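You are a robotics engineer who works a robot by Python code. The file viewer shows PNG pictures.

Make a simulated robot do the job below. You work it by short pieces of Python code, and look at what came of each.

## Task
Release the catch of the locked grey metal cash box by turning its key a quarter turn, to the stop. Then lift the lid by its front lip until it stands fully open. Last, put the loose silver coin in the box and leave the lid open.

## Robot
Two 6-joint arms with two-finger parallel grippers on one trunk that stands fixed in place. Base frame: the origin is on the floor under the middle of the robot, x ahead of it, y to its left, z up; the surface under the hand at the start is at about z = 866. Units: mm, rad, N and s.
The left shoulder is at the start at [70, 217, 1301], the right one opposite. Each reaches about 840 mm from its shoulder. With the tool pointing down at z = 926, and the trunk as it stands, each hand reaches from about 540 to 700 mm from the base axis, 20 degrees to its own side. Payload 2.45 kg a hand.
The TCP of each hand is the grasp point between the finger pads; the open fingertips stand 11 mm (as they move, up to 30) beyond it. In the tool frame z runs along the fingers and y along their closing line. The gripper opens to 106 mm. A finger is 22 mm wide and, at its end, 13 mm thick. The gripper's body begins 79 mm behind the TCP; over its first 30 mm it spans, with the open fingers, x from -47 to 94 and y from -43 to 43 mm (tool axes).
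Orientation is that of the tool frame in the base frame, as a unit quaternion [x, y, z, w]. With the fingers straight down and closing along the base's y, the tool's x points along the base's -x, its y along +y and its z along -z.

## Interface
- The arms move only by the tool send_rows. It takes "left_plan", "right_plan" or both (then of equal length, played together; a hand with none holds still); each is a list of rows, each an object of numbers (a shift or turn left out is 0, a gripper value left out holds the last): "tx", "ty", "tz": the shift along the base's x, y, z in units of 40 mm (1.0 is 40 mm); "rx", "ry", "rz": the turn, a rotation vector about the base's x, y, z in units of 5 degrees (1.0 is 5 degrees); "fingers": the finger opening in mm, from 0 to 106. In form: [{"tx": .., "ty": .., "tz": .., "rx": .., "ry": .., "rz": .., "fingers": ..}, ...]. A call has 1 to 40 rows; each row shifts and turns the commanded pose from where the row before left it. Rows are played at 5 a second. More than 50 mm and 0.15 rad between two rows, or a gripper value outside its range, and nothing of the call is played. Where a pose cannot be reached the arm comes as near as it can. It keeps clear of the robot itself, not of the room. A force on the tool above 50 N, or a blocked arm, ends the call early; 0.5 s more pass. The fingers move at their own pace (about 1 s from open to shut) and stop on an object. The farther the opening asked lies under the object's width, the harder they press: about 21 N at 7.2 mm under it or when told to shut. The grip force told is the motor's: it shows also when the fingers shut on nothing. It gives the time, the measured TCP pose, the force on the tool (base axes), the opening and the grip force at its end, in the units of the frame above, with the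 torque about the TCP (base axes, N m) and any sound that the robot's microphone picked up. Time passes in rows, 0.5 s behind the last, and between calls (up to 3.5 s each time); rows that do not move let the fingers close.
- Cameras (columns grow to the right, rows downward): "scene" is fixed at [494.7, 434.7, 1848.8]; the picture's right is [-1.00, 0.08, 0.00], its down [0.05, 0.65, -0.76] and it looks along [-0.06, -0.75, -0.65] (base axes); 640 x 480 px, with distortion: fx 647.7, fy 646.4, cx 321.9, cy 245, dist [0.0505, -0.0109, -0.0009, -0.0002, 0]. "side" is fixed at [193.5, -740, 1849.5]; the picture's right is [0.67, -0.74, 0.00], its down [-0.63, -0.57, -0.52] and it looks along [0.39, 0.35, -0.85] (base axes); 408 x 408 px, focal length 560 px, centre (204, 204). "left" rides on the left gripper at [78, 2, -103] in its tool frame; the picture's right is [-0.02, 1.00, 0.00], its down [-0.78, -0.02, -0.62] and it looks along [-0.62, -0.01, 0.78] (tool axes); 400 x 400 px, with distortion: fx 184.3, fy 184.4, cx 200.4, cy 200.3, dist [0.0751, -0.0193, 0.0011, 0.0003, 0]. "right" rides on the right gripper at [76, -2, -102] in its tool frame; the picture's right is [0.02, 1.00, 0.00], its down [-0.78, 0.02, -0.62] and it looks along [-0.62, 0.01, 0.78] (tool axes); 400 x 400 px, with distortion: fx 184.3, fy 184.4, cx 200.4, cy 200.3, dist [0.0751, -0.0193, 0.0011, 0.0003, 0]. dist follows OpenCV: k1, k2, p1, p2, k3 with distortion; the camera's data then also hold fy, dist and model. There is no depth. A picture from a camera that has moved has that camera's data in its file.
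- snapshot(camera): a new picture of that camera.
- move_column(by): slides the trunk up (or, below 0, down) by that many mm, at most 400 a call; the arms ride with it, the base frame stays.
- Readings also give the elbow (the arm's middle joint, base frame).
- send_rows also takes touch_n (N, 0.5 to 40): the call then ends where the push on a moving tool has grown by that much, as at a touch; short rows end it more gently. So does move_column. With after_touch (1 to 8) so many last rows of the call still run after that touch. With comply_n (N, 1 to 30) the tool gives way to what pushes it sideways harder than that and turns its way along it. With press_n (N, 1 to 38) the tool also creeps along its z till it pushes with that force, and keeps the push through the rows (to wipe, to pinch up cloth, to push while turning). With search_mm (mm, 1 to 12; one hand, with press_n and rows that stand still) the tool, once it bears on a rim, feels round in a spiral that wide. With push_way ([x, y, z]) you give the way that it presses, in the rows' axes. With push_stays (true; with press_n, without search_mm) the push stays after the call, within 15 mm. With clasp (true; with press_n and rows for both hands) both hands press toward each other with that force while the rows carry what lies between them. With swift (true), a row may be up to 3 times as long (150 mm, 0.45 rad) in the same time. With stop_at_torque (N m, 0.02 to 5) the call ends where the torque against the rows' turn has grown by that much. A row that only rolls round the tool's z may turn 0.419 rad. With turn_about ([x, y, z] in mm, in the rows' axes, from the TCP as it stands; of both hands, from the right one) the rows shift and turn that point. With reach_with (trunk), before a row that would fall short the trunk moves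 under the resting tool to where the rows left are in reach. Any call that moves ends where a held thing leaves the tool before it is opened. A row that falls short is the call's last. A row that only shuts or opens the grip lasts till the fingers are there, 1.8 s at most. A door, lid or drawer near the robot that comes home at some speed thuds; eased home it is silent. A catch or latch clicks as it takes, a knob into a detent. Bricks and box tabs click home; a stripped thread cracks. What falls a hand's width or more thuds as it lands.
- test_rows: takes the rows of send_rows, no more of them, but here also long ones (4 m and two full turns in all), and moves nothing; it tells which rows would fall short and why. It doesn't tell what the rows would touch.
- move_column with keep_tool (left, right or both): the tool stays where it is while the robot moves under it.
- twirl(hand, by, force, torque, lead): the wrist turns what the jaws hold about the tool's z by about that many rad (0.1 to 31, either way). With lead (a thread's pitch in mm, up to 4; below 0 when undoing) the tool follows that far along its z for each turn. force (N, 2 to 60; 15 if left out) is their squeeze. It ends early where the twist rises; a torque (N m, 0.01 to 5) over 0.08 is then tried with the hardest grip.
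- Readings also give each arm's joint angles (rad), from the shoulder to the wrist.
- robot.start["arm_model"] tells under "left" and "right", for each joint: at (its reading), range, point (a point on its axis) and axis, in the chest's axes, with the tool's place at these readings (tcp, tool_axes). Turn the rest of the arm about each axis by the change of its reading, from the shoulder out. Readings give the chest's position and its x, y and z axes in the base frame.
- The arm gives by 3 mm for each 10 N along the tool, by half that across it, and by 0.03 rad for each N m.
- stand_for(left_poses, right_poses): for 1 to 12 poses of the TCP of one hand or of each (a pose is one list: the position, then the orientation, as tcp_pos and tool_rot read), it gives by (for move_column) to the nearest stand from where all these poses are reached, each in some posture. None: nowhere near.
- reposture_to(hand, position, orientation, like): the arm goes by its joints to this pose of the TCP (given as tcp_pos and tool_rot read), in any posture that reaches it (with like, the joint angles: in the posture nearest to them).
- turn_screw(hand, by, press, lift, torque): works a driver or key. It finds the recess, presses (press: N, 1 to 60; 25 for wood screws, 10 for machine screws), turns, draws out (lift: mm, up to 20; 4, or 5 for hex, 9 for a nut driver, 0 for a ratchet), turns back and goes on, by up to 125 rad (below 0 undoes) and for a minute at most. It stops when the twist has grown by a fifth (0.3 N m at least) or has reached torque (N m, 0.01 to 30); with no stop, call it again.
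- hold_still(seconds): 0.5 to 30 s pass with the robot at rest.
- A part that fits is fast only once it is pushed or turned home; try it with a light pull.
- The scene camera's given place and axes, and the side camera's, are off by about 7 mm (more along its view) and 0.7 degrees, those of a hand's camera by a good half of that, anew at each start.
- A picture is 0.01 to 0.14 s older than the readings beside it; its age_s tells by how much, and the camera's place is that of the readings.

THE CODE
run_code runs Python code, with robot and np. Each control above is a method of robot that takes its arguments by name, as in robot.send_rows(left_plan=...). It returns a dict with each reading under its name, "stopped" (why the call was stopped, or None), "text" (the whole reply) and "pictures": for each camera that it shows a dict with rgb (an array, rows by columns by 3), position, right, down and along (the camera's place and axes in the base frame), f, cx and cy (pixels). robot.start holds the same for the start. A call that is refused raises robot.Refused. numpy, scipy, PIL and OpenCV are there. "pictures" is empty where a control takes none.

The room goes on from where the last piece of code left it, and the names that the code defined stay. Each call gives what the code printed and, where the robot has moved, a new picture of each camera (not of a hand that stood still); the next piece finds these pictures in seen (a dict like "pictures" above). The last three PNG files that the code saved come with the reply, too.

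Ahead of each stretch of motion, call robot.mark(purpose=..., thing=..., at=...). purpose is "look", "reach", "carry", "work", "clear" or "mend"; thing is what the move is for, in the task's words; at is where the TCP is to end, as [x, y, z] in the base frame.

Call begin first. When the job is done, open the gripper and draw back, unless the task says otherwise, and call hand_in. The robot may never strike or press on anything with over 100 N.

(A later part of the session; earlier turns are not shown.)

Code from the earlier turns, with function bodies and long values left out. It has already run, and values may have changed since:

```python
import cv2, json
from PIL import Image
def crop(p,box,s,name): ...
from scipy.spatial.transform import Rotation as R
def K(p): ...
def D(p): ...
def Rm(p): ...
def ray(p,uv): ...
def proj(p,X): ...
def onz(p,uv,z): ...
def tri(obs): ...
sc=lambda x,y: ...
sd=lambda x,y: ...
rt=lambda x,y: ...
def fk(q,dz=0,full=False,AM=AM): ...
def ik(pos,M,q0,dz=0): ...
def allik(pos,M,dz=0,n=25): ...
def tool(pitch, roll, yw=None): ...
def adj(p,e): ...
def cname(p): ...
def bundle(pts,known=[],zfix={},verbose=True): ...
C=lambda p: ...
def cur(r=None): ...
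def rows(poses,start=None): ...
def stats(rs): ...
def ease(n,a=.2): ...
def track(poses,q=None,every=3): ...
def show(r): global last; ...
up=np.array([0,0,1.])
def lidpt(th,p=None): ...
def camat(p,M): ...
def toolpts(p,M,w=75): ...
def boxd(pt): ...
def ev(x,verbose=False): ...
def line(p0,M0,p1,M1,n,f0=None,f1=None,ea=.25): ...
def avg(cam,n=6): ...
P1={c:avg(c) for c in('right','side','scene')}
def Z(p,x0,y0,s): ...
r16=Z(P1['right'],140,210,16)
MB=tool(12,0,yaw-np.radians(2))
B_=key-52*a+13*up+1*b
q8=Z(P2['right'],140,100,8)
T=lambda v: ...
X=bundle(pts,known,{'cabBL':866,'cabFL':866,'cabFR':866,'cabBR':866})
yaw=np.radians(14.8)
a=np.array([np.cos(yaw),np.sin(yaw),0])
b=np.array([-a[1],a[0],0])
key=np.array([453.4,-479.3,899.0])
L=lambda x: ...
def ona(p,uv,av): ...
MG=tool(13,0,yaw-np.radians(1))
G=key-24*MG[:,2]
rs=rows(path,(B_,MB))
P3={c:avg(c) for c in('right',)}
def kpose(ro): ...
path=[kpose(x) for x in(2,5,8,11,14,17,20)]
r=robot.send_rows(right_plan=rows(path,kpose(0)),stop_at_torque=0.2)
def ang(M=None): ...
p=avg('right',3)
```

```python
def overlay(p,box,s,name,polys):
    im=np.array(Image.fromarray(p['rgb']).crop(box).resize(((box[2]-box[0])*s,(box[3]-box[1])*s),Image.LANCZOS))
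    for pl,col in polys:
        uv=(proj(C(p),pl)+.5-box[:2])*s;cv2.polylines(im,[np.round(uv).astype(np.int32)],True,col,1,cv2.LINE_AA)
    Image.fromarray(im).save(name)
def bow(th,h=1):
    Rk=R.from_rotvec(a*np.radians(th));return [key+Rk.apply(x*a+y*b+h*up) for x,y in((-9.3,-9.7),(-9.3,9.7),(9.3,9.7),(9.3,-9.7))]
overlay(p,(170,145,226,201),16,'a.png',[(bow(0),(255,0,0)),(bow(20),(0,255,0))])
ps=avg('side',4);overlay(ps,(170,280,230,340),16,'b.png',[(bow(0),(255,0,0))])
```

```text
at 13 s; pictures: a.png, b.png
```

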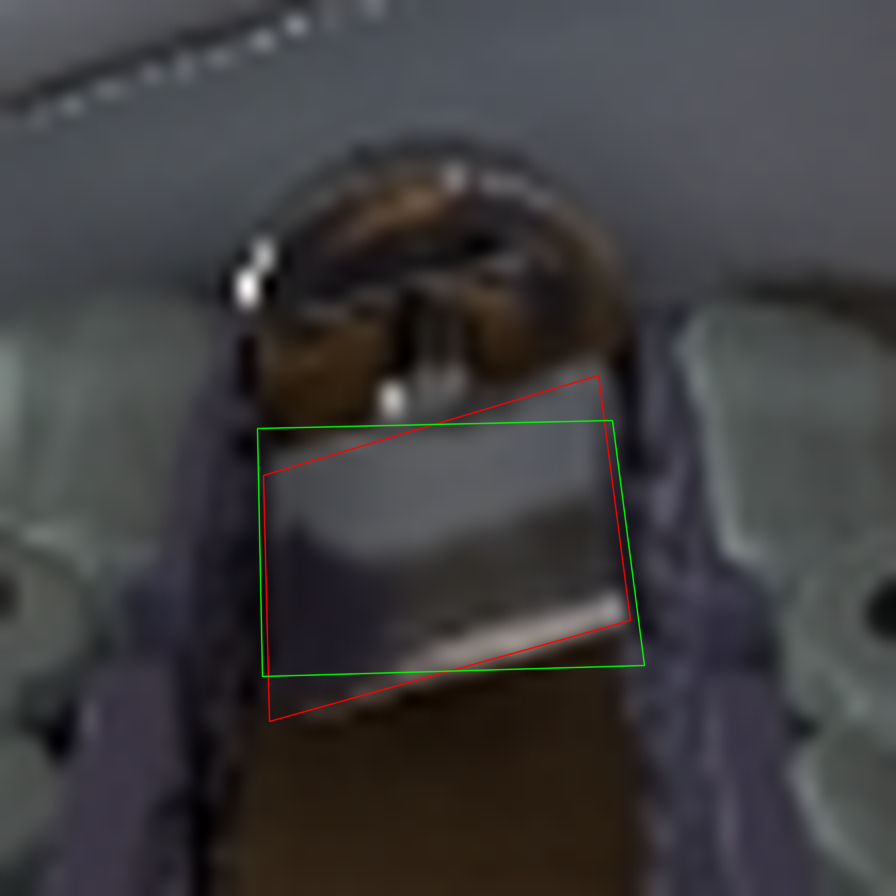

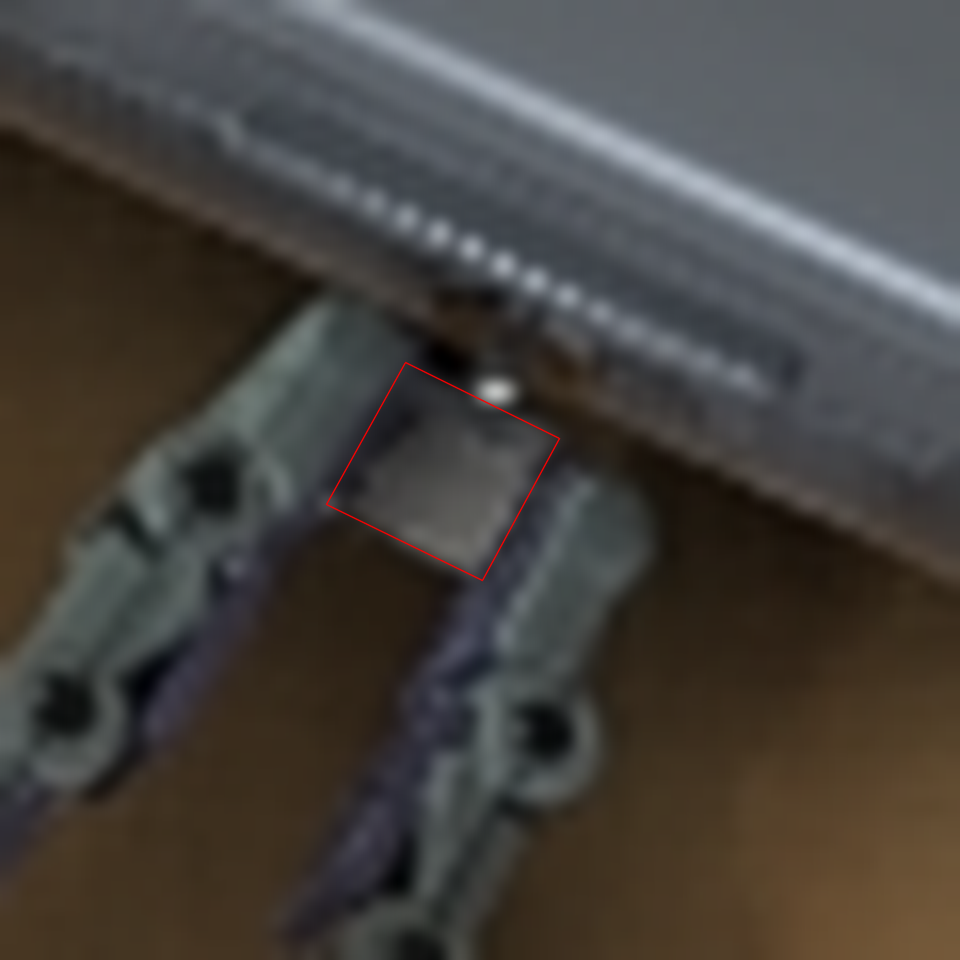

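```python
robot.mark(purpose='work',thing='key of the cash box',at=kpose(-70)[0].tolist())
path=[kpose(x) for x in(17,13,9,5,1,-2)]
r=robot.send_rows(right_plan=rows(path,kpose(20)),stop_at_torque=0.3);show(r);print(ang())
p=avg('right',3);overlay(p,(170,145,226,201),16,'a.png',[(bow(0),(255,0,0)),(bow(-22),(0,255,0))])
```

```text
{'stopped': 'stopped in row 6 (right hand): the held thing left the tool; the commanded pose is now the measured one', 'clock': 14.9, 'right_tcp_pos': [430.0, -484.6, 903.9], 'right_tool_rot': [0.774, 0.106, 0.621, -0.064], 'right_contact_force': [-0.4, 0.9, -0.8], 'right_torque': [0.01, 0.02, 0.03], 'right_grip_width': 10.7, 'right_grasp_force': 0.0, 'right_joint angles': [-0.744, 1.119, 0.0, 1.491, -2.543, -0.628, 0.384], 'right_elbow': [4.2, -486.1, 1185.8], "right joints allow a turn about the tool's z of": [2.618, -3.316], 'chest position': [1.3, -0.6, 1300.9]}
right joints allow a turn about the tool's z of: [2.618, -3.316]
stopped in row 6 (right hand): the held thing left the tool; the commanded pose is now the measured one
[-1.12 12.74 -1.91]
at 15 s; pictures: scene, right, side, a.png
```

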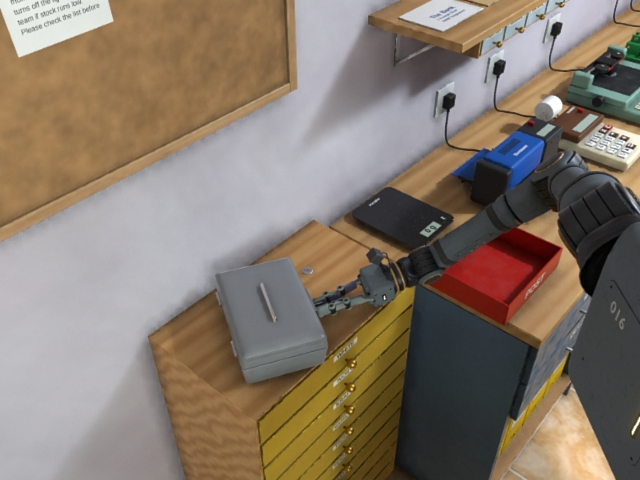

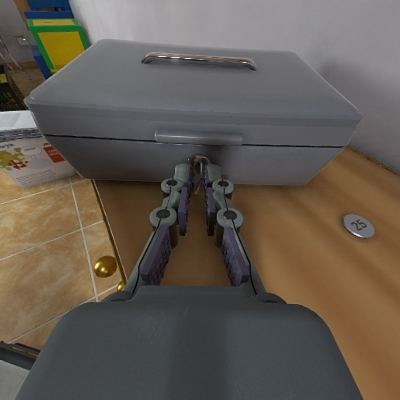

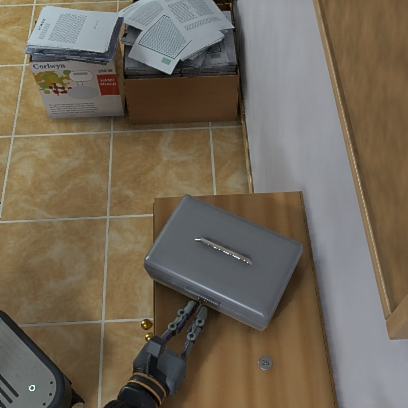

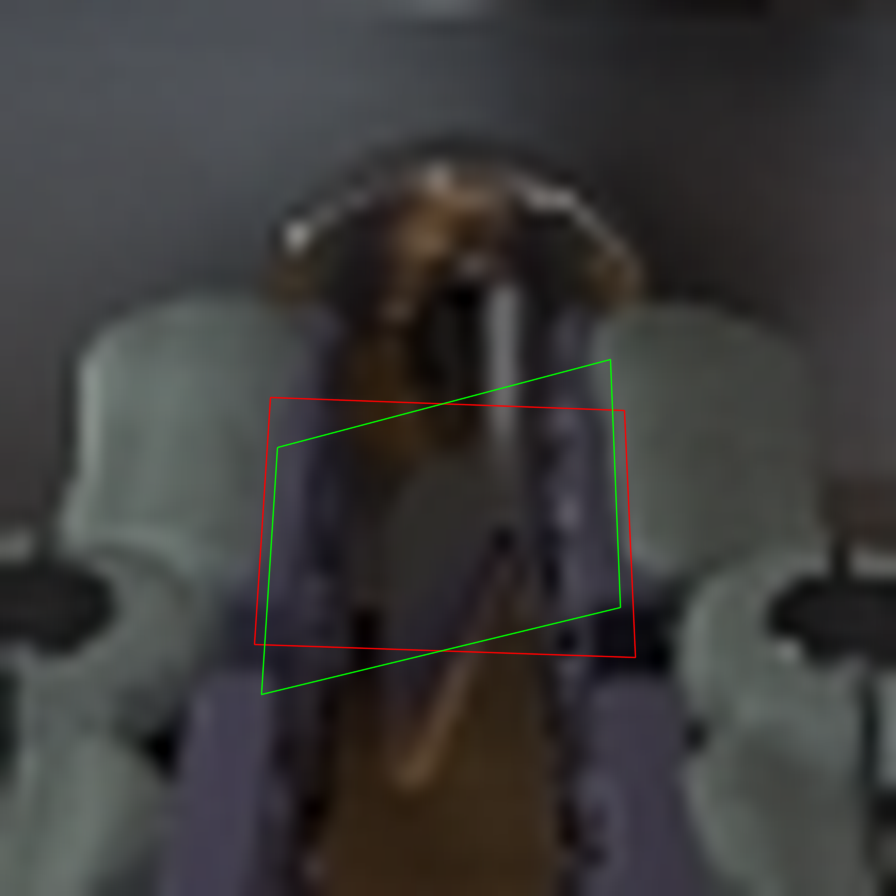

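```python
robot.mark(purpose='work',thing='key of the cash box',at=kpose(-8)[0].tolist())
r=robot.send_rows(right_plan=[{'fingers':0}]);show(r);print(ang())
p=avg('right',3);overlay(p,(170,145,226,201),16,'a.png',[(bow(-90,0),(0,255,0))])
```

```text
{'stopped': None, 'clock': 15.4, 'right_tcp_pos': [430.5, -484.9, 903.7], 'right_tool_rot': [0.773, 0.104, 0.622, -0.067], 'right_contact_force': [2.2, -1.3, 0.5], 'right_mean force': [0.47, -0.46, 0.32], 'right_torque': [0.38, 0.05, -0.06], 'right_grip_width': 2.5, 'right_grasp_force': 18.3, 'right_joint angles': [-0.74, 1.117, 0.0, 1.489, -2.546, -0.628, 0.394], 'right_elbow': [3.0, -485.3, 1184.0], "right joints allow a turn about the tool's z of": [2.618, -3.316], 'chest position': [1.6, -0.6, 1300.9]}
right joints allow a turn about the tool's z of: [2.618, -3.316]
[-0.99 12.53 -1.51]
at 15 s; pictures: scene, right, side, a.png
```

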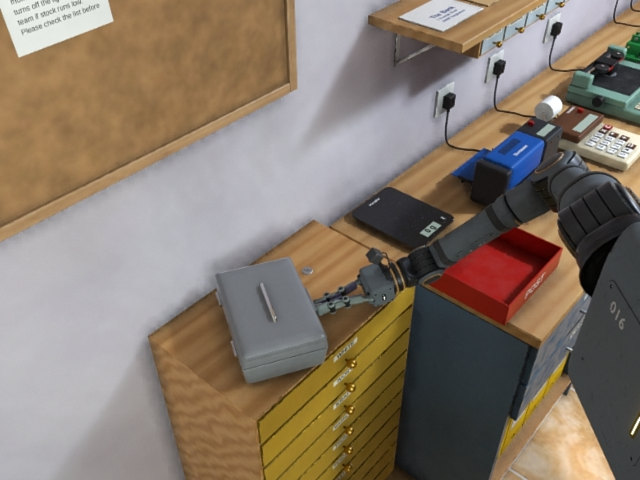

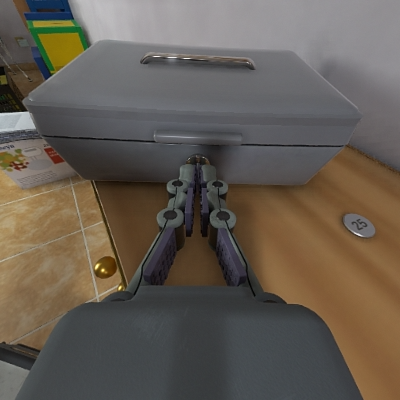

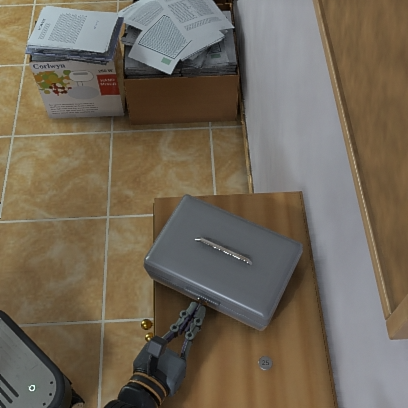

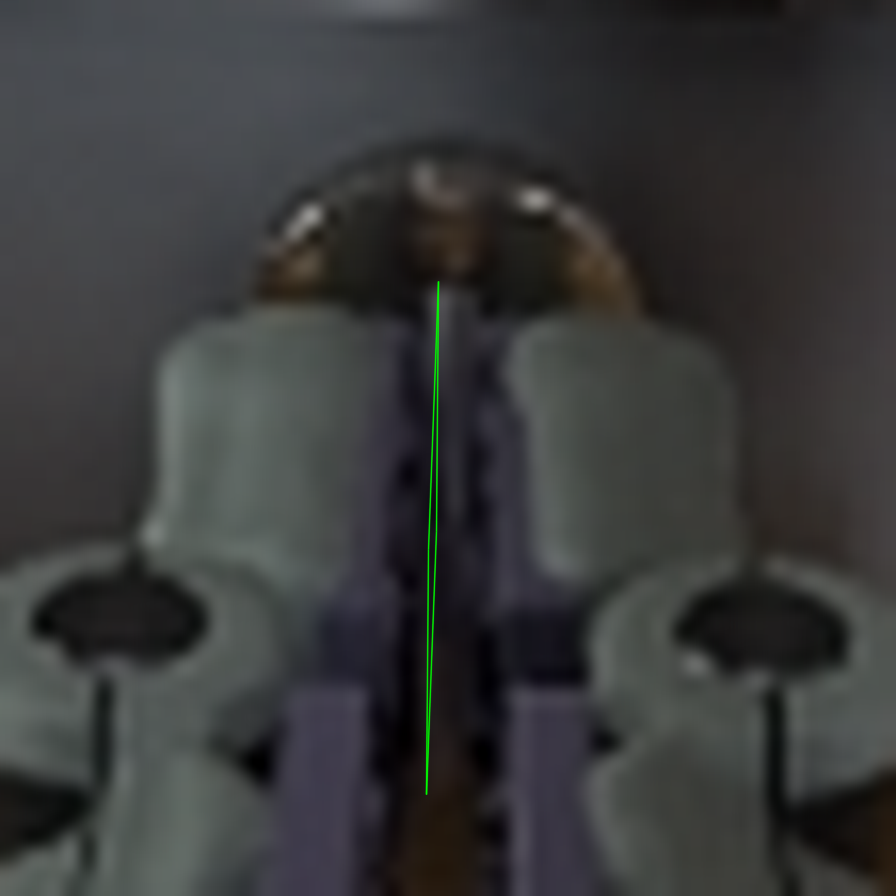

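```python
W=lambda av,bv,z:np.array([*(key+av*a+bv*b)[:2],z])
hinge=W(188,0,919.5)
ML=tool(0,90,yaw-np.radians(50))
corner=np.array([-11,0,30.])
PIN=W(20,22,926.1)-ML@corner
PRE=W(8,25,926.1)-ML@corner
def fpts(p,M,f):
    g=[[x,s*(f/2+y),z] for x in np.linspace(-11,11,7) for y in np.linspace(0,13,4) for z in(30,25,20,10) for s in(1,-1)]+[[x,s*(f/2+21),z] for x in(-13,13) for z in(0,-30) for s in(1,-1)]
    return np.array([L(p+M@np.array(v)) for v in g])
def dbox(Q,lo_,hi_): return np.linalg.norm(np.maximum(0,np.maximum(np.array(lo_)-Q,Q-np.array(hi_))),axis=1).min()
from scipy.interpolate import PchipInterpolator as PC
p,M=cur();t0=L(p+30*M[:,2]);a0=ang()
kn=np.array([[0,*t0,*a0],[4,-15,0.5,903,-4,11,2],[10,-15,10,917,-28,4,45],[16,*L(PRE+30*ML[:,2]),-50,0,90]])
sp=PC(kn[:,0],kn[:,1:]);path=[]
for t in 16*ease(18,.12):
    v=sp(t);m=tool(v[4],v[5],yaw+np.radians(v[3]));path.append((W(*v[:3])-30*m[:,2],m,20))
for pp,m,f in path:
    Q=fpts(pp,m,f);bd=pp+np.array([[x,y,-79] for x in(-25,25) for y in(-43,43)]+[[-47,y,-90] for y in(-15,15)])@m.T
    print('bow',round(dbox(Q,(-9.5,-1.3,889),(20,1.3,909)),1),'lip',round(dbox(Q,(13,-35,922),(22,35,930)),1),'front',round(21-Q[:,0].max(),1),'body',round(bd[:,2].min()-866.5,1))
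q=track(path);rs=[{'fingers':20}]+rows(path);print(stats(rs[1:]),robot.test_rows(right_plan=rs)['text'])
def lidpose(th,P0=None,M0=None):
    Rl=R.from_rotvec(b*np.radians(th)).as_matrix();return hinge+Rl@((PIN if P0 is None else P0)-hinge),Rl@(ML if M0 is None else M0)
track([lidpose(t) for t in range(0,116,5)],q,2)
```

```text
bow 8.4 lip 14.9 front 14.3 body 10.7
bow 8.4 lip 17.4 front 19.4 body 11.3
bow 8.6 lip 21.5 front 25.9 body 12.1
bow 8.9 lip 24.6 front 30.6 body 12.6
bow 9.5 lip 25.3 front 32.2 body 12.8
bow 9.9 lip 23.8 front 31.4 body 12.4
bow 9.3 lip 22.2 front 30.2 body 11.4
bow 8.6 lip 21.3 front 29.3 body 10.7
bow 8.4 lip 20.2 front 27.6 body 11.0
bow 8.8 lip 17.6 front 25.5 body 12.3
bow 9.7 lip 16.2 front 24.2 body 10.1
bow 10.1 lip 14.9 front 22.8 body 9.1
bow 9.9 lip 13.9 front 21.0 body 8.9
bow 9.3 lip 13.1 front 18.9 body 9.5
bow 8.4 lip 11.2 front 16.7 body 11.1
bow 7.6 lip 8.7 front 14.7 body 13.5
bow 8.7 lip 7.9 front 13.4 body 15.8
bow 9.6 lip 7.7 front 13.0 body 16.6
0 [-0.73  1.11  0.    1.48 -2.57 -0.63  0.41] dq 0.03 e 0.0 tcp [ 429. -485.  904.] wr [ 223. -536.  951.] el [   3. -483. 1182.]
3 [-0.83  1.16  0.    1.52 -2.36 -0.69  0.3 ] dq 0.08 e 0.0 tcp [ 412. -488.  907.] wr [ 204. -533.  951.] el [   2. -490. 1200.]
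6 [-0.87  1.14  0.    1.61 -2.1  -0.7   0.23] dq 0.12 e 0.0 tcp [ 409. -483.  912.] wr [ 195. -503.  946.] el [  -7. -487. 1199.]
9 [-0.82  0.95  0.    1.75 -1.77 -0.7   0.23] dq 0.09 e 0.0 tcp [ 407. -470.  918.] wr [ 194. -437.  937.] el [ -37. -459. 1162.]
12 [-0.73  0.73  0.    1.82 -1.6  -0.72  0.29] dq 0.08 e 0.0 tcp [ 410. -459.  922.] wr [ 207. -382.  931.] el [ -56. -415. 1116.]
15 [-0.6   0.5   0.    1.83 -1.54 -0.76  0.42] dq 0.08 e 0.0 tcp [ 420. -448.  925.] wr [ 236. -334.  927.] el [ -54. -359. 1069.]
17 [-0.56  0.43  0.    1.82 -1.54 -0.78  0.48] dq 0.02 e 0.0 tcp [ 424. -445.  926.] wr [ 247. -320.  926.] el [ -49. -341. 1056.]
(np.float64(6.9493888793882395), np.float64(0.18894145421720532)) every row is in reach
0 [-0.52  0.42  0.    1.8  -1.53 -0.76  0.45] dq 0.04 e 0.0 tcp [ 436. -445.  926.] wr [ 259. -320.  926.] el [ -40. -337. 1050.]
2 [-0.57  0.56  0.    2.   -1.12 -0.84  0.03] dq 0.2 e 0.0 tcp [ 440. -444.  960.] wr [ 265. -318.  984.] el [ -41. -374. 1072.]
4 [-0.55  0.71  0.    2.14 -0.77 -1.   -0.3 ] dq 0.17 e 0.0 tcp [ 450. -441.  993.] wr [ 281. -314. 1040.] el [ -23. -412. 1094.]
6 [-0.45  0.81  0.    2.23 -0.49 -1.18 -0.6 ] dq 0.15 e 0.0 tcp [ 465. -437. 1023.] wr [ 306. -307. 1093.] el [   7. -433. 1104.]
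8 [-0.25  0.74  0.    2.24 -0.31 -1.34 -0.97] dq 0.2 e 0.0 tcp [ 485. -432. 1050.] wr [ 339. -298. 1140.] el [  44. -417. 1081.]
10 [-0.01  0.54  0.    2.18 -0.3  -1.5  -1.38] dq 0.2 e 0.0 tcp [ 509. -425. 1074.] wr [ 380. -288. 1181.] el [  97. -370. 1046.]
12 [ 0.22  0.34  0.    2.05 -0.41 -1.63 -1.71] dq 0.16 e 0.0 tcp [ 536. -418. 1092.] wr [ 427. -275. 1213.] el [ 160. -316. 1034.]
14 [ 0.42  0.19  0.    1.87 -0.57 -1.7  -1.95] dq 0.1 e 0.0 tcp [ 567. -410. 1106.] wr [ 478. -262. 1237.] el [ 216. -274. 1047.]
16 [ 0.6   0.1   0.    1.63 -0.71 -1.73 -2.09] dq 0.12 e 0.0 tcp [ 599. -402. 1113.] wr [ 533. -247. 1251.] el [ 262. -246. 1074.]
18 [ 0.78  0.04  0.    1.34 -0.81 -1.74 -2.16] dq 0.16 e 0.0 tcp [ 632. -393. 1115.] wr [ 589. -232. 1255.] el [ 299. -228. 1111.]
20 [ 0.99  0.    0.    0.95 -0.89 -1.71 -2.15] dq 0.22 e 0.0 tcp [ 665. -384. 1111.] wr [ 646. -217. 1249.] el [ 334. -217. 1162.]
22 [ 1.36 -0.02  0.    0.19 -0.92 -1.56 -1.97] dq 0.45 e 8.2 tcp [ 696. -376. 1101.] wr [ 688. -204. 1233.] el [ 366. -210. 1269.]
23 [ 1.35 -0.03  0.    0.19 -0.94 -1.55 -2.03] dq 0.05 e 26.6 tcp [ 711. -372. 1094.] wr [ 687. -198. 1225.] el [ 366. -208. 1265.]
at 15 s; pictures: scene, side
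```

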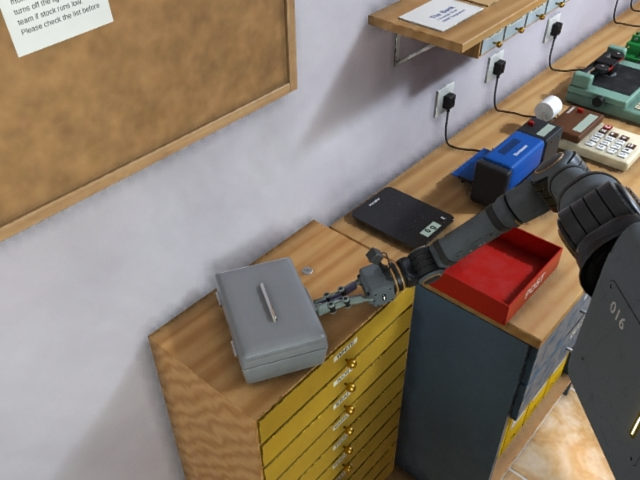

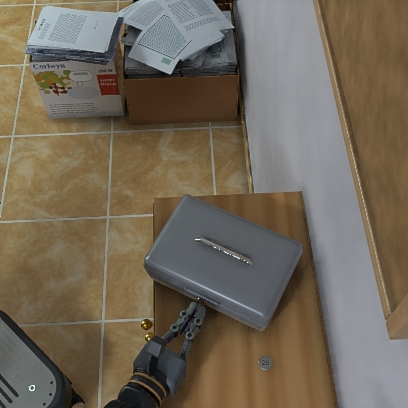

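```python
path=[]
for t in 16*ease(24,.1):
    v=sp(t);m=tool(v[4]+1.5*np.sin(np.pi*t/16),v[5],yaw+np.radians(v[3]));path.append((W(*v[:3])-30*m[:,2],m,20))
rs=[{'fingers':20}]+rows(path);print(stats(rs[1:]))
robot.mark(purpose='reach',thing='front lip of the lid',at=PIN.tolist())
r=robot.send_rows(right_plan=rs);show(r);print(PRE,ang())
P4={c:avg(c) for c in('right','side','scene')}
liptop=[W(13.3,35,929.7),W(21,35,929.7),W(21,-35,929.7),W(13.3,-35,929.7)];lipfr=[W(13.3,35,929.7),W(13.3,35,922.5),W(13.3,-35,922.5),W(13.3,-35,929.7)]
overlay(P4['right'],(140,110,270,240),8,'a.png',[(bow(-90,0),(0,255,0)),(liptop,(255,0,0)),(lipfr,(255,0,0))])
overlay(P4['side'],(150,260,240,350),11,'b.png',[(bow(-90,0),(0,255,0))])
overlay(P4['scene'],(290,270,380,360),11,'c.png',[])
```

```text
(np.float64(5.378162740395721), np.float64(0.14051673411660723))
{'stopped': None, 'clock': 22.0, 'right_tcp_pos': [422.2, -443.8, 925.3], 'right_tool_rot': [0.33, -0.626, 0.628, -0.323], 'right_contact_force': [-0.6, -0.3, 0.0], 'right_torque': [0.02, 0.0, 0.0], 'right_grip_width': 20.0, 'right_grasp_force': 0.1, 'right_joint angles': [-0.572, 0.438, 0.0, 1.831, -1.538, -0.785, 0.475], 'right_elbow': [-53.0, -346.8, 1059.1], "right joints allow a turn about the tool's z of": [2.443, -3.491], 'chest position': [1.3, 1.3, 1300.2]}
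right joints allow a turn about the tool's z of: [2.443, -3.491]
[ 423.89 -444.78  926.1 ] [-49.79   0.12  89.42]
at 22 s; pictures: scene, right, side, a.png, b.png, c.png
```

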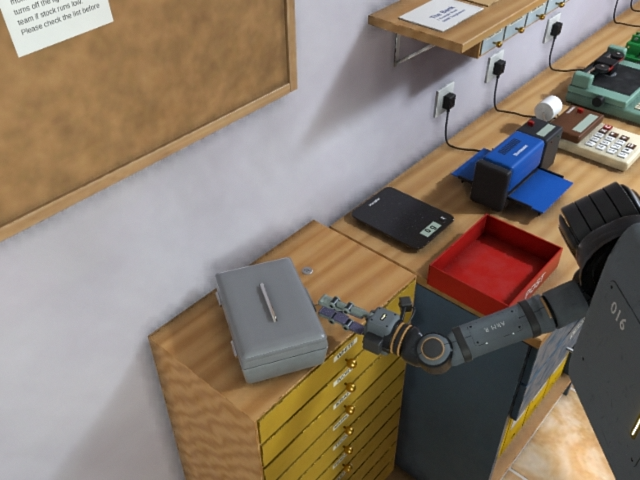

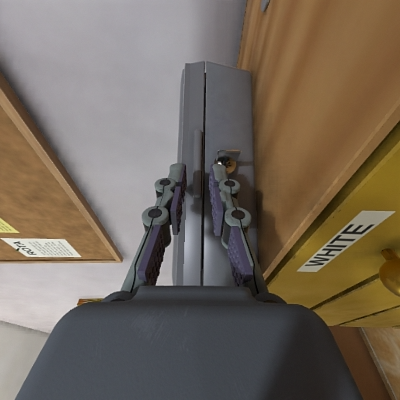

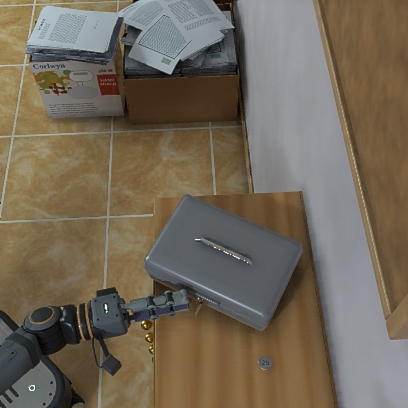

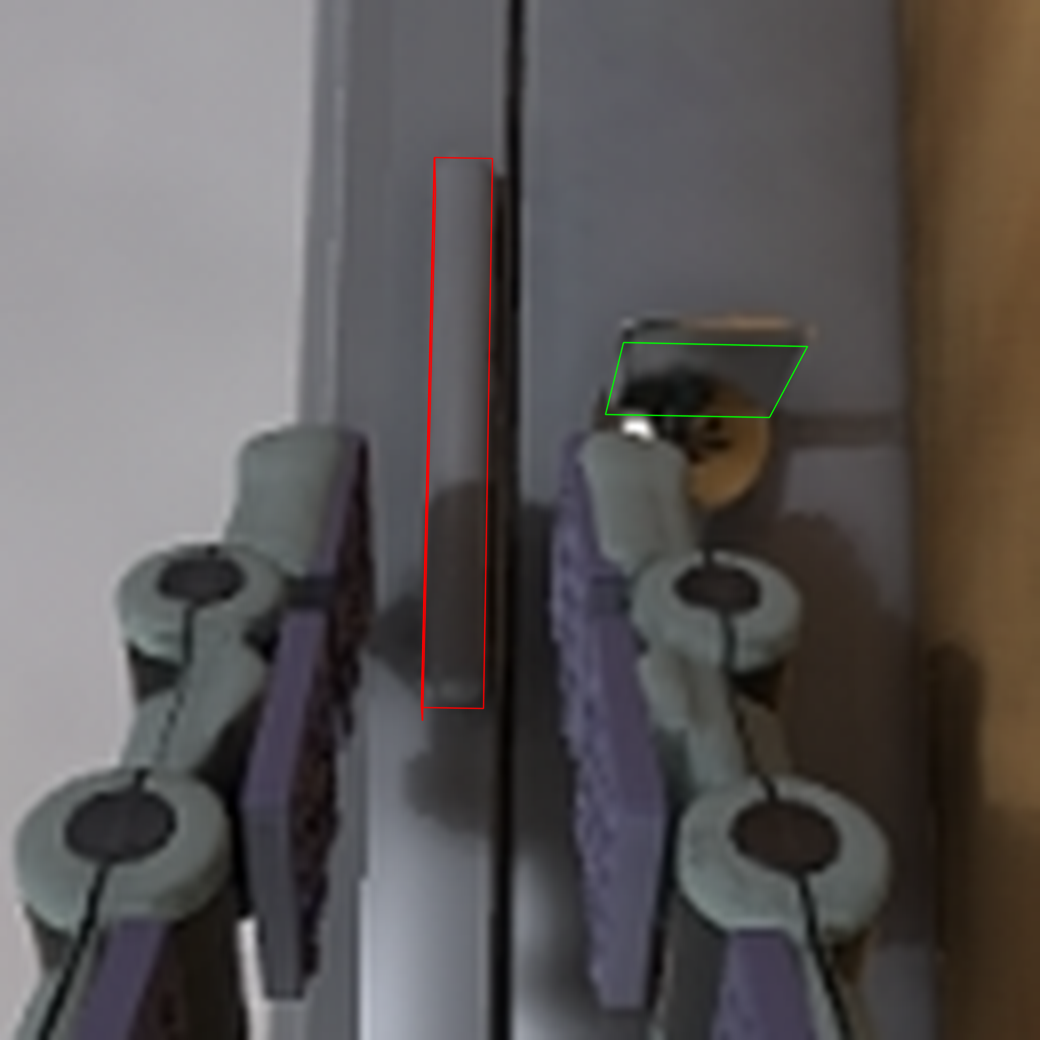

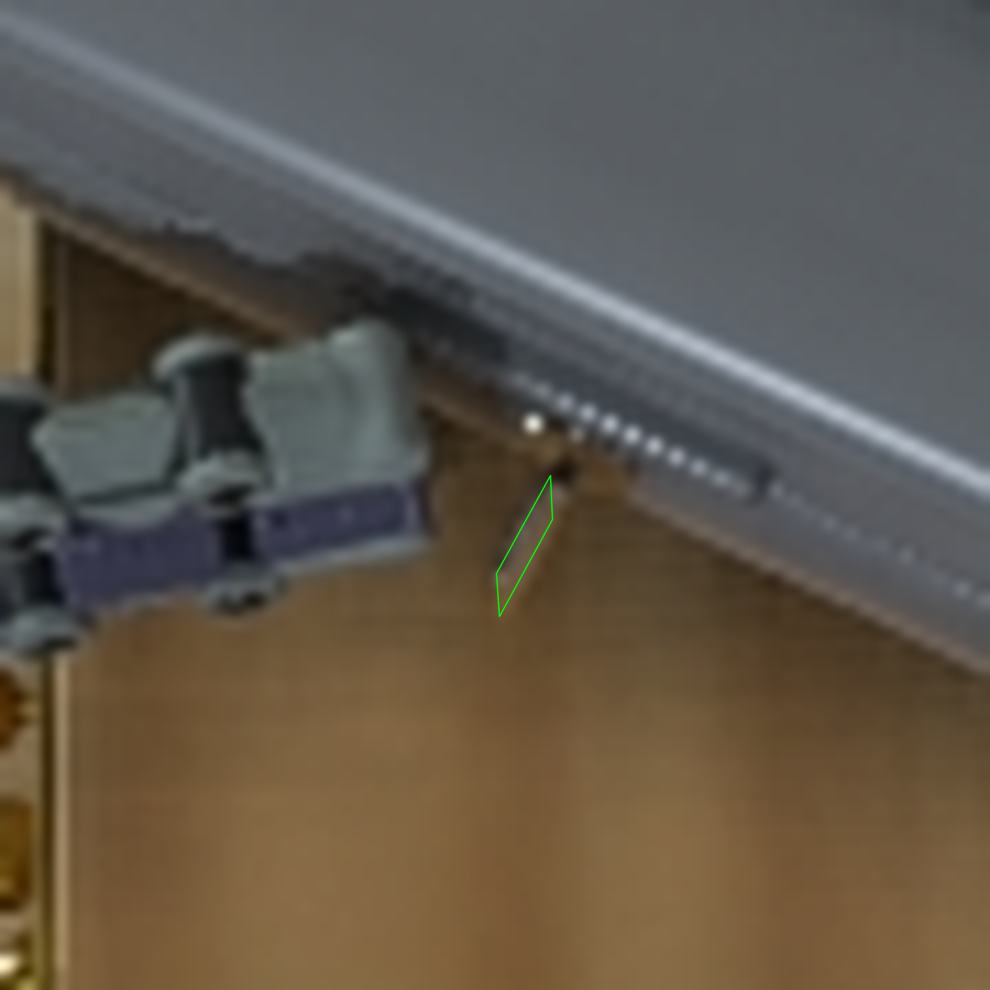

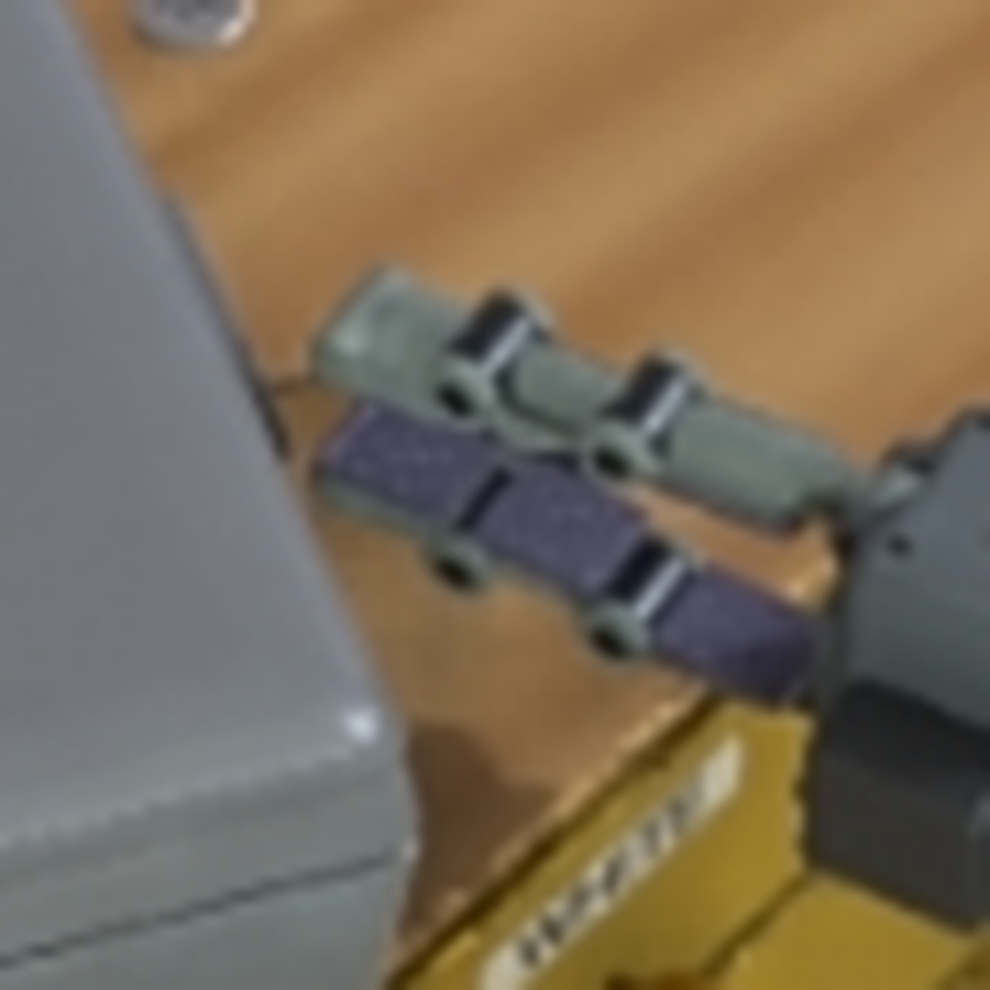

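```python
p,M=cur();print(L(p+M@corner))
tg=W(22,22,926.1)-ML@corner
path=[(p+(tg-p)*s,R.from_rotvec(R.from_matrix(ML@M.T).as_rotvec()*min(1,2*s)).as_matrix()@M,16) for s in(.2,.45,.68,.82,.92,1)]
r=robot.send_rows(right_plan=rows(path),touch_n=2.0);show(r);p,M=cur();print(L(p+M@corner),ang())
P5={c:avg(c,4) for c in('right','side','scene')}
overlay(P5['right'],(150,130,250,230),10,'a.png',[])
overlay(P5['side'],(150,260,240,350),11,'b.png',[])
overlay(P5['scene'],(290,270,380,360),11,'c.png',[])
```

```text
[  6.67  26.49 925.13]
{'stopped': "stopped in row 5 (right hand): the force on the tool changed by as much as was asked; the commanded pose now lies on the row's line, as far along as the tool got", 'clock': 23.5, 'right_tcp_pos': [433.9, -444.2, 926.0], 'right_tool_rot': [-0.324, 0.629, -0.628, 0.324], 'right_contact_force': [0.1, -0.5, 0.1], 'right_torque': [-0.01, 0.03, -0.02], 'right_grip_width': 16.1, 'right_grasp_force': 0.1, 'right_joint angles': [-0.531, 0.419, 0.0, 1.81, -1.529, -0.773, 0.456], 'right_elbow': [-41.6, -339.1, 1053.0], "right joints allow a turn about the tool's z of": [2.443, -3.491], 'chest position': [1.4, 1.1, 1300.2]}
right joints allow a turn about the tool's z of: [2.443, -3.491]
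stopped in row 5 (right hand): the force on the tool changed by as much as was asked; the commanded pose now lies on the row's line, as far along as the tool got
[ 17.75  22.88 925.97] [-50.26   0.07  90.04]
at 24 s; pictures: scene, right, side, a.png, b.png, c.png
```

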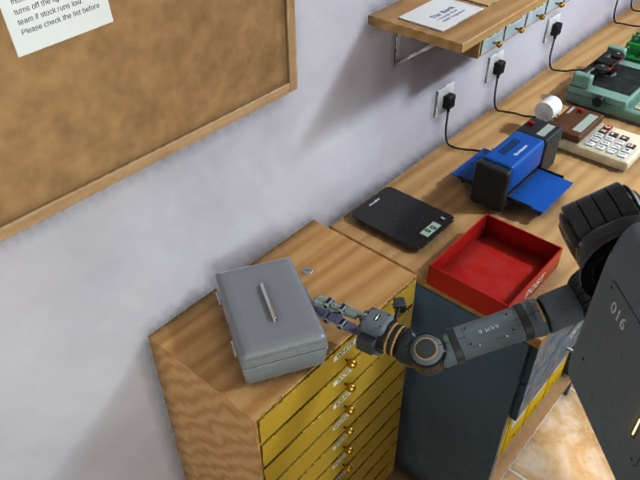

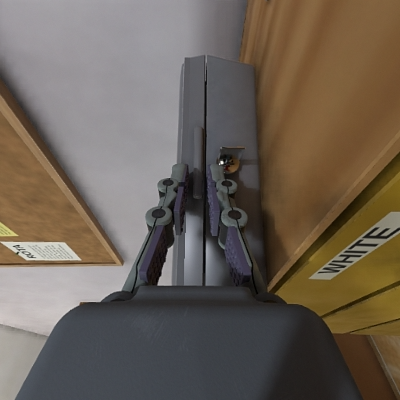

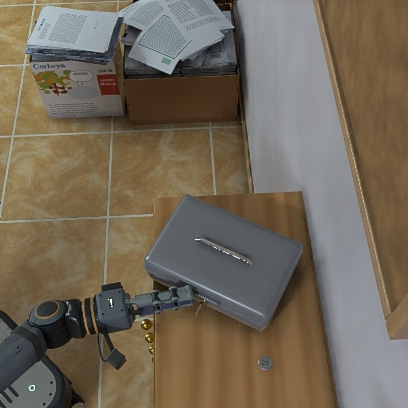

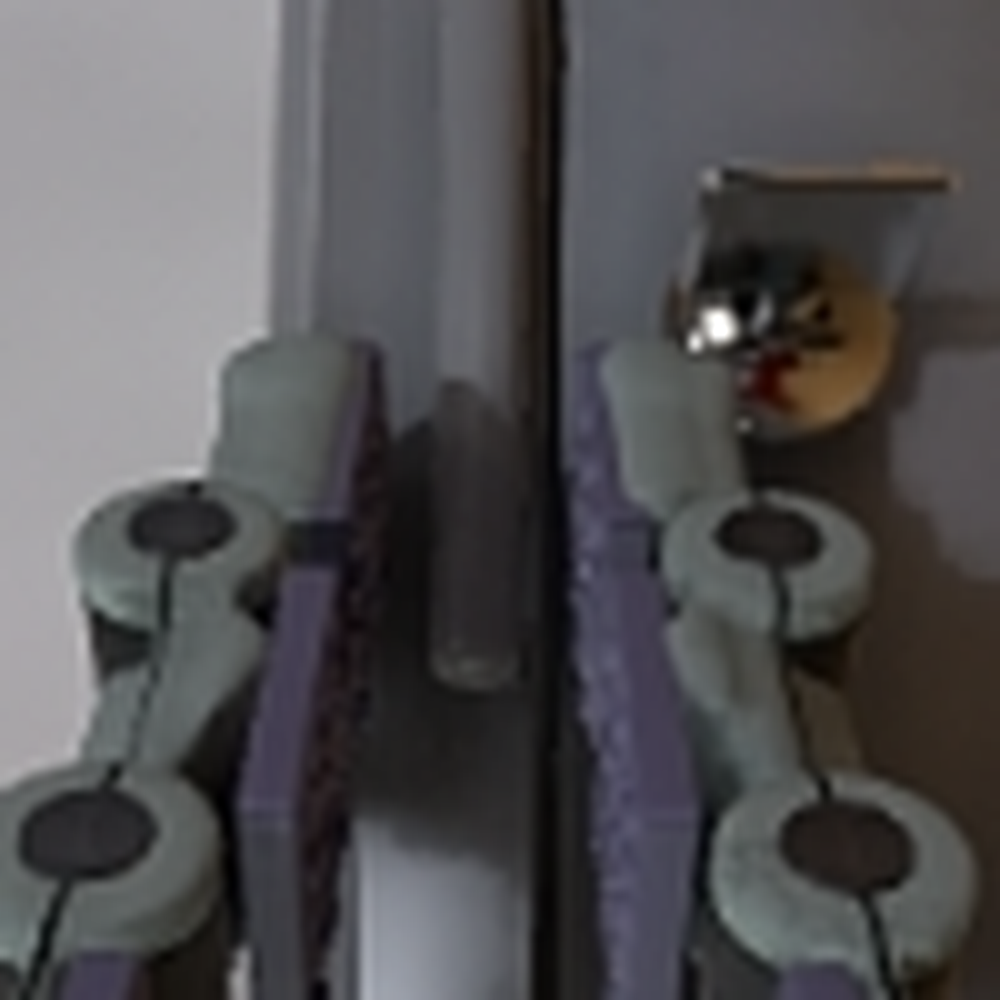

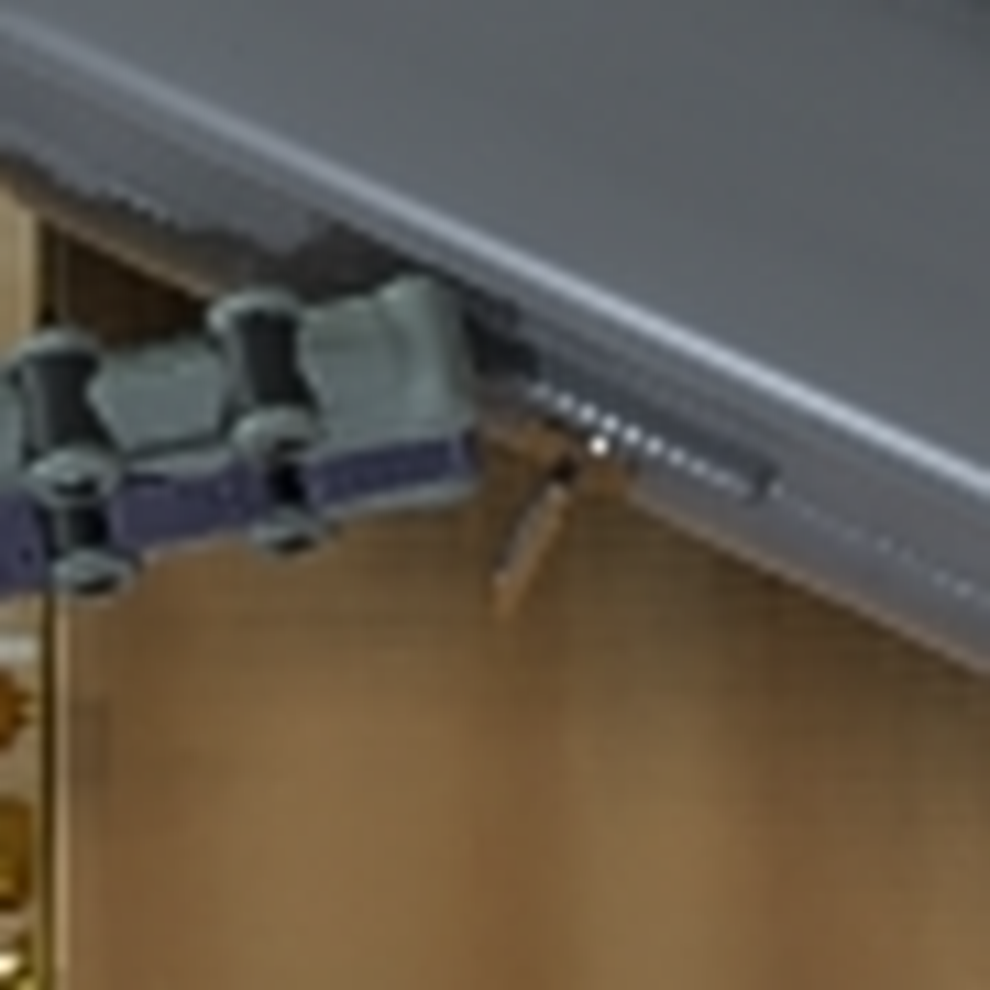

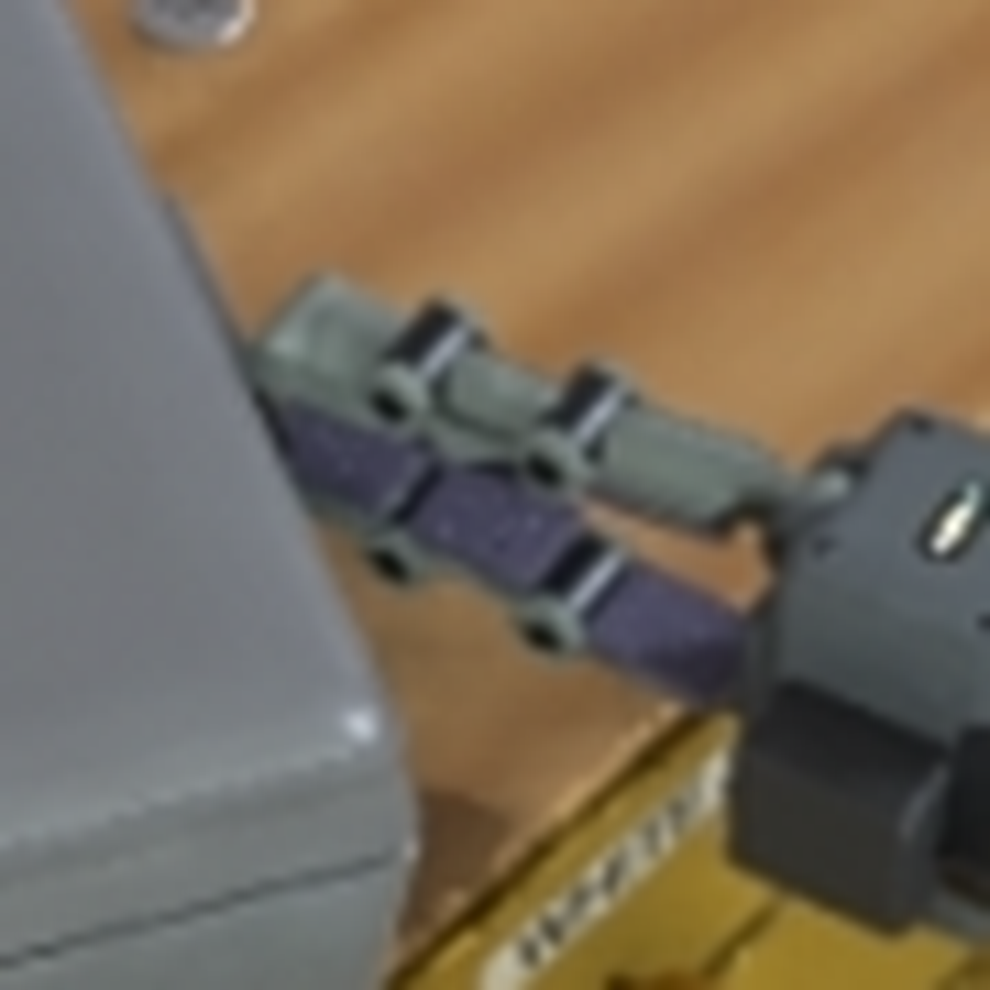

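```python
u10=Z(P5['right'],150,130,10)
for av in(18,19,20,21): print(av,L(ona(*u10(556,100),av)),L(ona(*u10(546,600),av)),L(ona(*q8(900,273),av)),L(ona(*q8(60,270),av)),L(ona(*r16(850,80),av)),L(ona(*r16(50,890),av)))
print(L(ona(*u10(433,600),15)),L(ona(*u10(517,600),15)))
def shift(p0,p1,box):
    g=lambda p:cv2.cvtColor(p['rgb'],cv2.COLOR_RGB2GRAY)[box[1]:box[3],box[0]:box[2]].astype(np.float32)
    w=np.eye(2,3,dtype=np.float32);cc,w=cv2.findTransformECC(g(p0),g(p1),w,cv2.MOTION_TRANSLATION,(3,100,1e-6),None,1);return w[:,2]
for Pa,Pb in((P1,P4),(P4,P5)):
    print(shift(Pa['side'],Pb['side'],(185,228,260,272)),shift(Pa['scene'],Pb['scene'],(250,275,285,330)),shift(Pa['side'],Pb['side'],(250,350,280,380)))
```

```text
18 [ 18.   -23.24 920.85] [ 18.    26.02 921.4 ] [ 18.   -52.95 920.68] [ 18.    45.68 920.37] [ 18.   -50.75 922.17] [ 18.    42.96 922.31]
19 [ 19.   -23.82 920.82] [ 19.    25.75 921.37] [ 19.   -53.29 920.09] [ 19.    45.96 919.78] [ 19.   -51.72 921.01] [ 19.    42.63 921.15]
20 [ 20.   -24.4  920.78] [ 20.    25.47 921.34] [ 20.   -53.62 919.5 ] [ 20.    46.23 919.18] [ 20.   -52.68 919.85] [ 20.    42.31 919.99]
21 [ 21.   -24.98 920.74] [ 21.    25.2  921.31] [ 21.   -53.96 918.91] [ 21.    46.51 918.59] [ 21.   -53.64 918.69] [ 21.    41.98 918.83]
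[ 15.    27.   931.53] [ 15.    26.88 924.08]
[-0.01  0.15] [ 0.07 -0.35] [-0.1  -0.04]
[ 0.02 -0.01] [0.02 0.09] [0.1  0.03]
at 24 s; pictures: none, as the robot has not moved
```

```python
d=1.2*a/40
r=robot.send_rows(right_plan=[{'tx':d[0],'ty':d[1]},{'fingers':0}]);show(r);p,M=cur();print(L(p+M@corner),ang())
P6={c:avg(c,4) for c in('right','side','scene')}
overlay(P6['right'],(150,130,250,230),10,'a.png',[])
print(shift(P5['side'],P6['side'],(185,228,260,272)))
Pg,Mg=cur()
ths=np.r_[1,3,6,10,np.arange(15,106,5)]
print(robot.test_rows(right_plan=rows([lidpose(t,Pg,Mg) for t in ths]))['text'])
```

```text
{'stopped': None, 'clock': 24.2, 'right_tcp_pos': [434.2, -444.2, 926.0], 'right_tool_rot': [-0.325, 0.629, -0.628, 0.324], 'right_contact_force': [-1.6, -0.7, -0.6], 'right_torque': [-0.05, 0.08, 0.02], 'right_grip_width': 8.0, 'right_grasp_force': 20.9, 'right_joint angles': [-0.529, 0.417, 0.0, 1.81, -1.525, -0.771, 0.45], 'right_elbow': [-44.0, -338.2, 1052.6], "right joints allow a turn about the tool's z of": [2.443, -3.316], 'chest position': [1.0, 1.1, 1300.2]}
right joints allow a turn about the tool's z of: [2.443, -3.316]
[ 18.06  22.84 925.94] [-50.18   0.11  89.97]
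[-0.13 -0.12]
every row is in reach
at 24 s; pictures: scene, right, side, a.png
```

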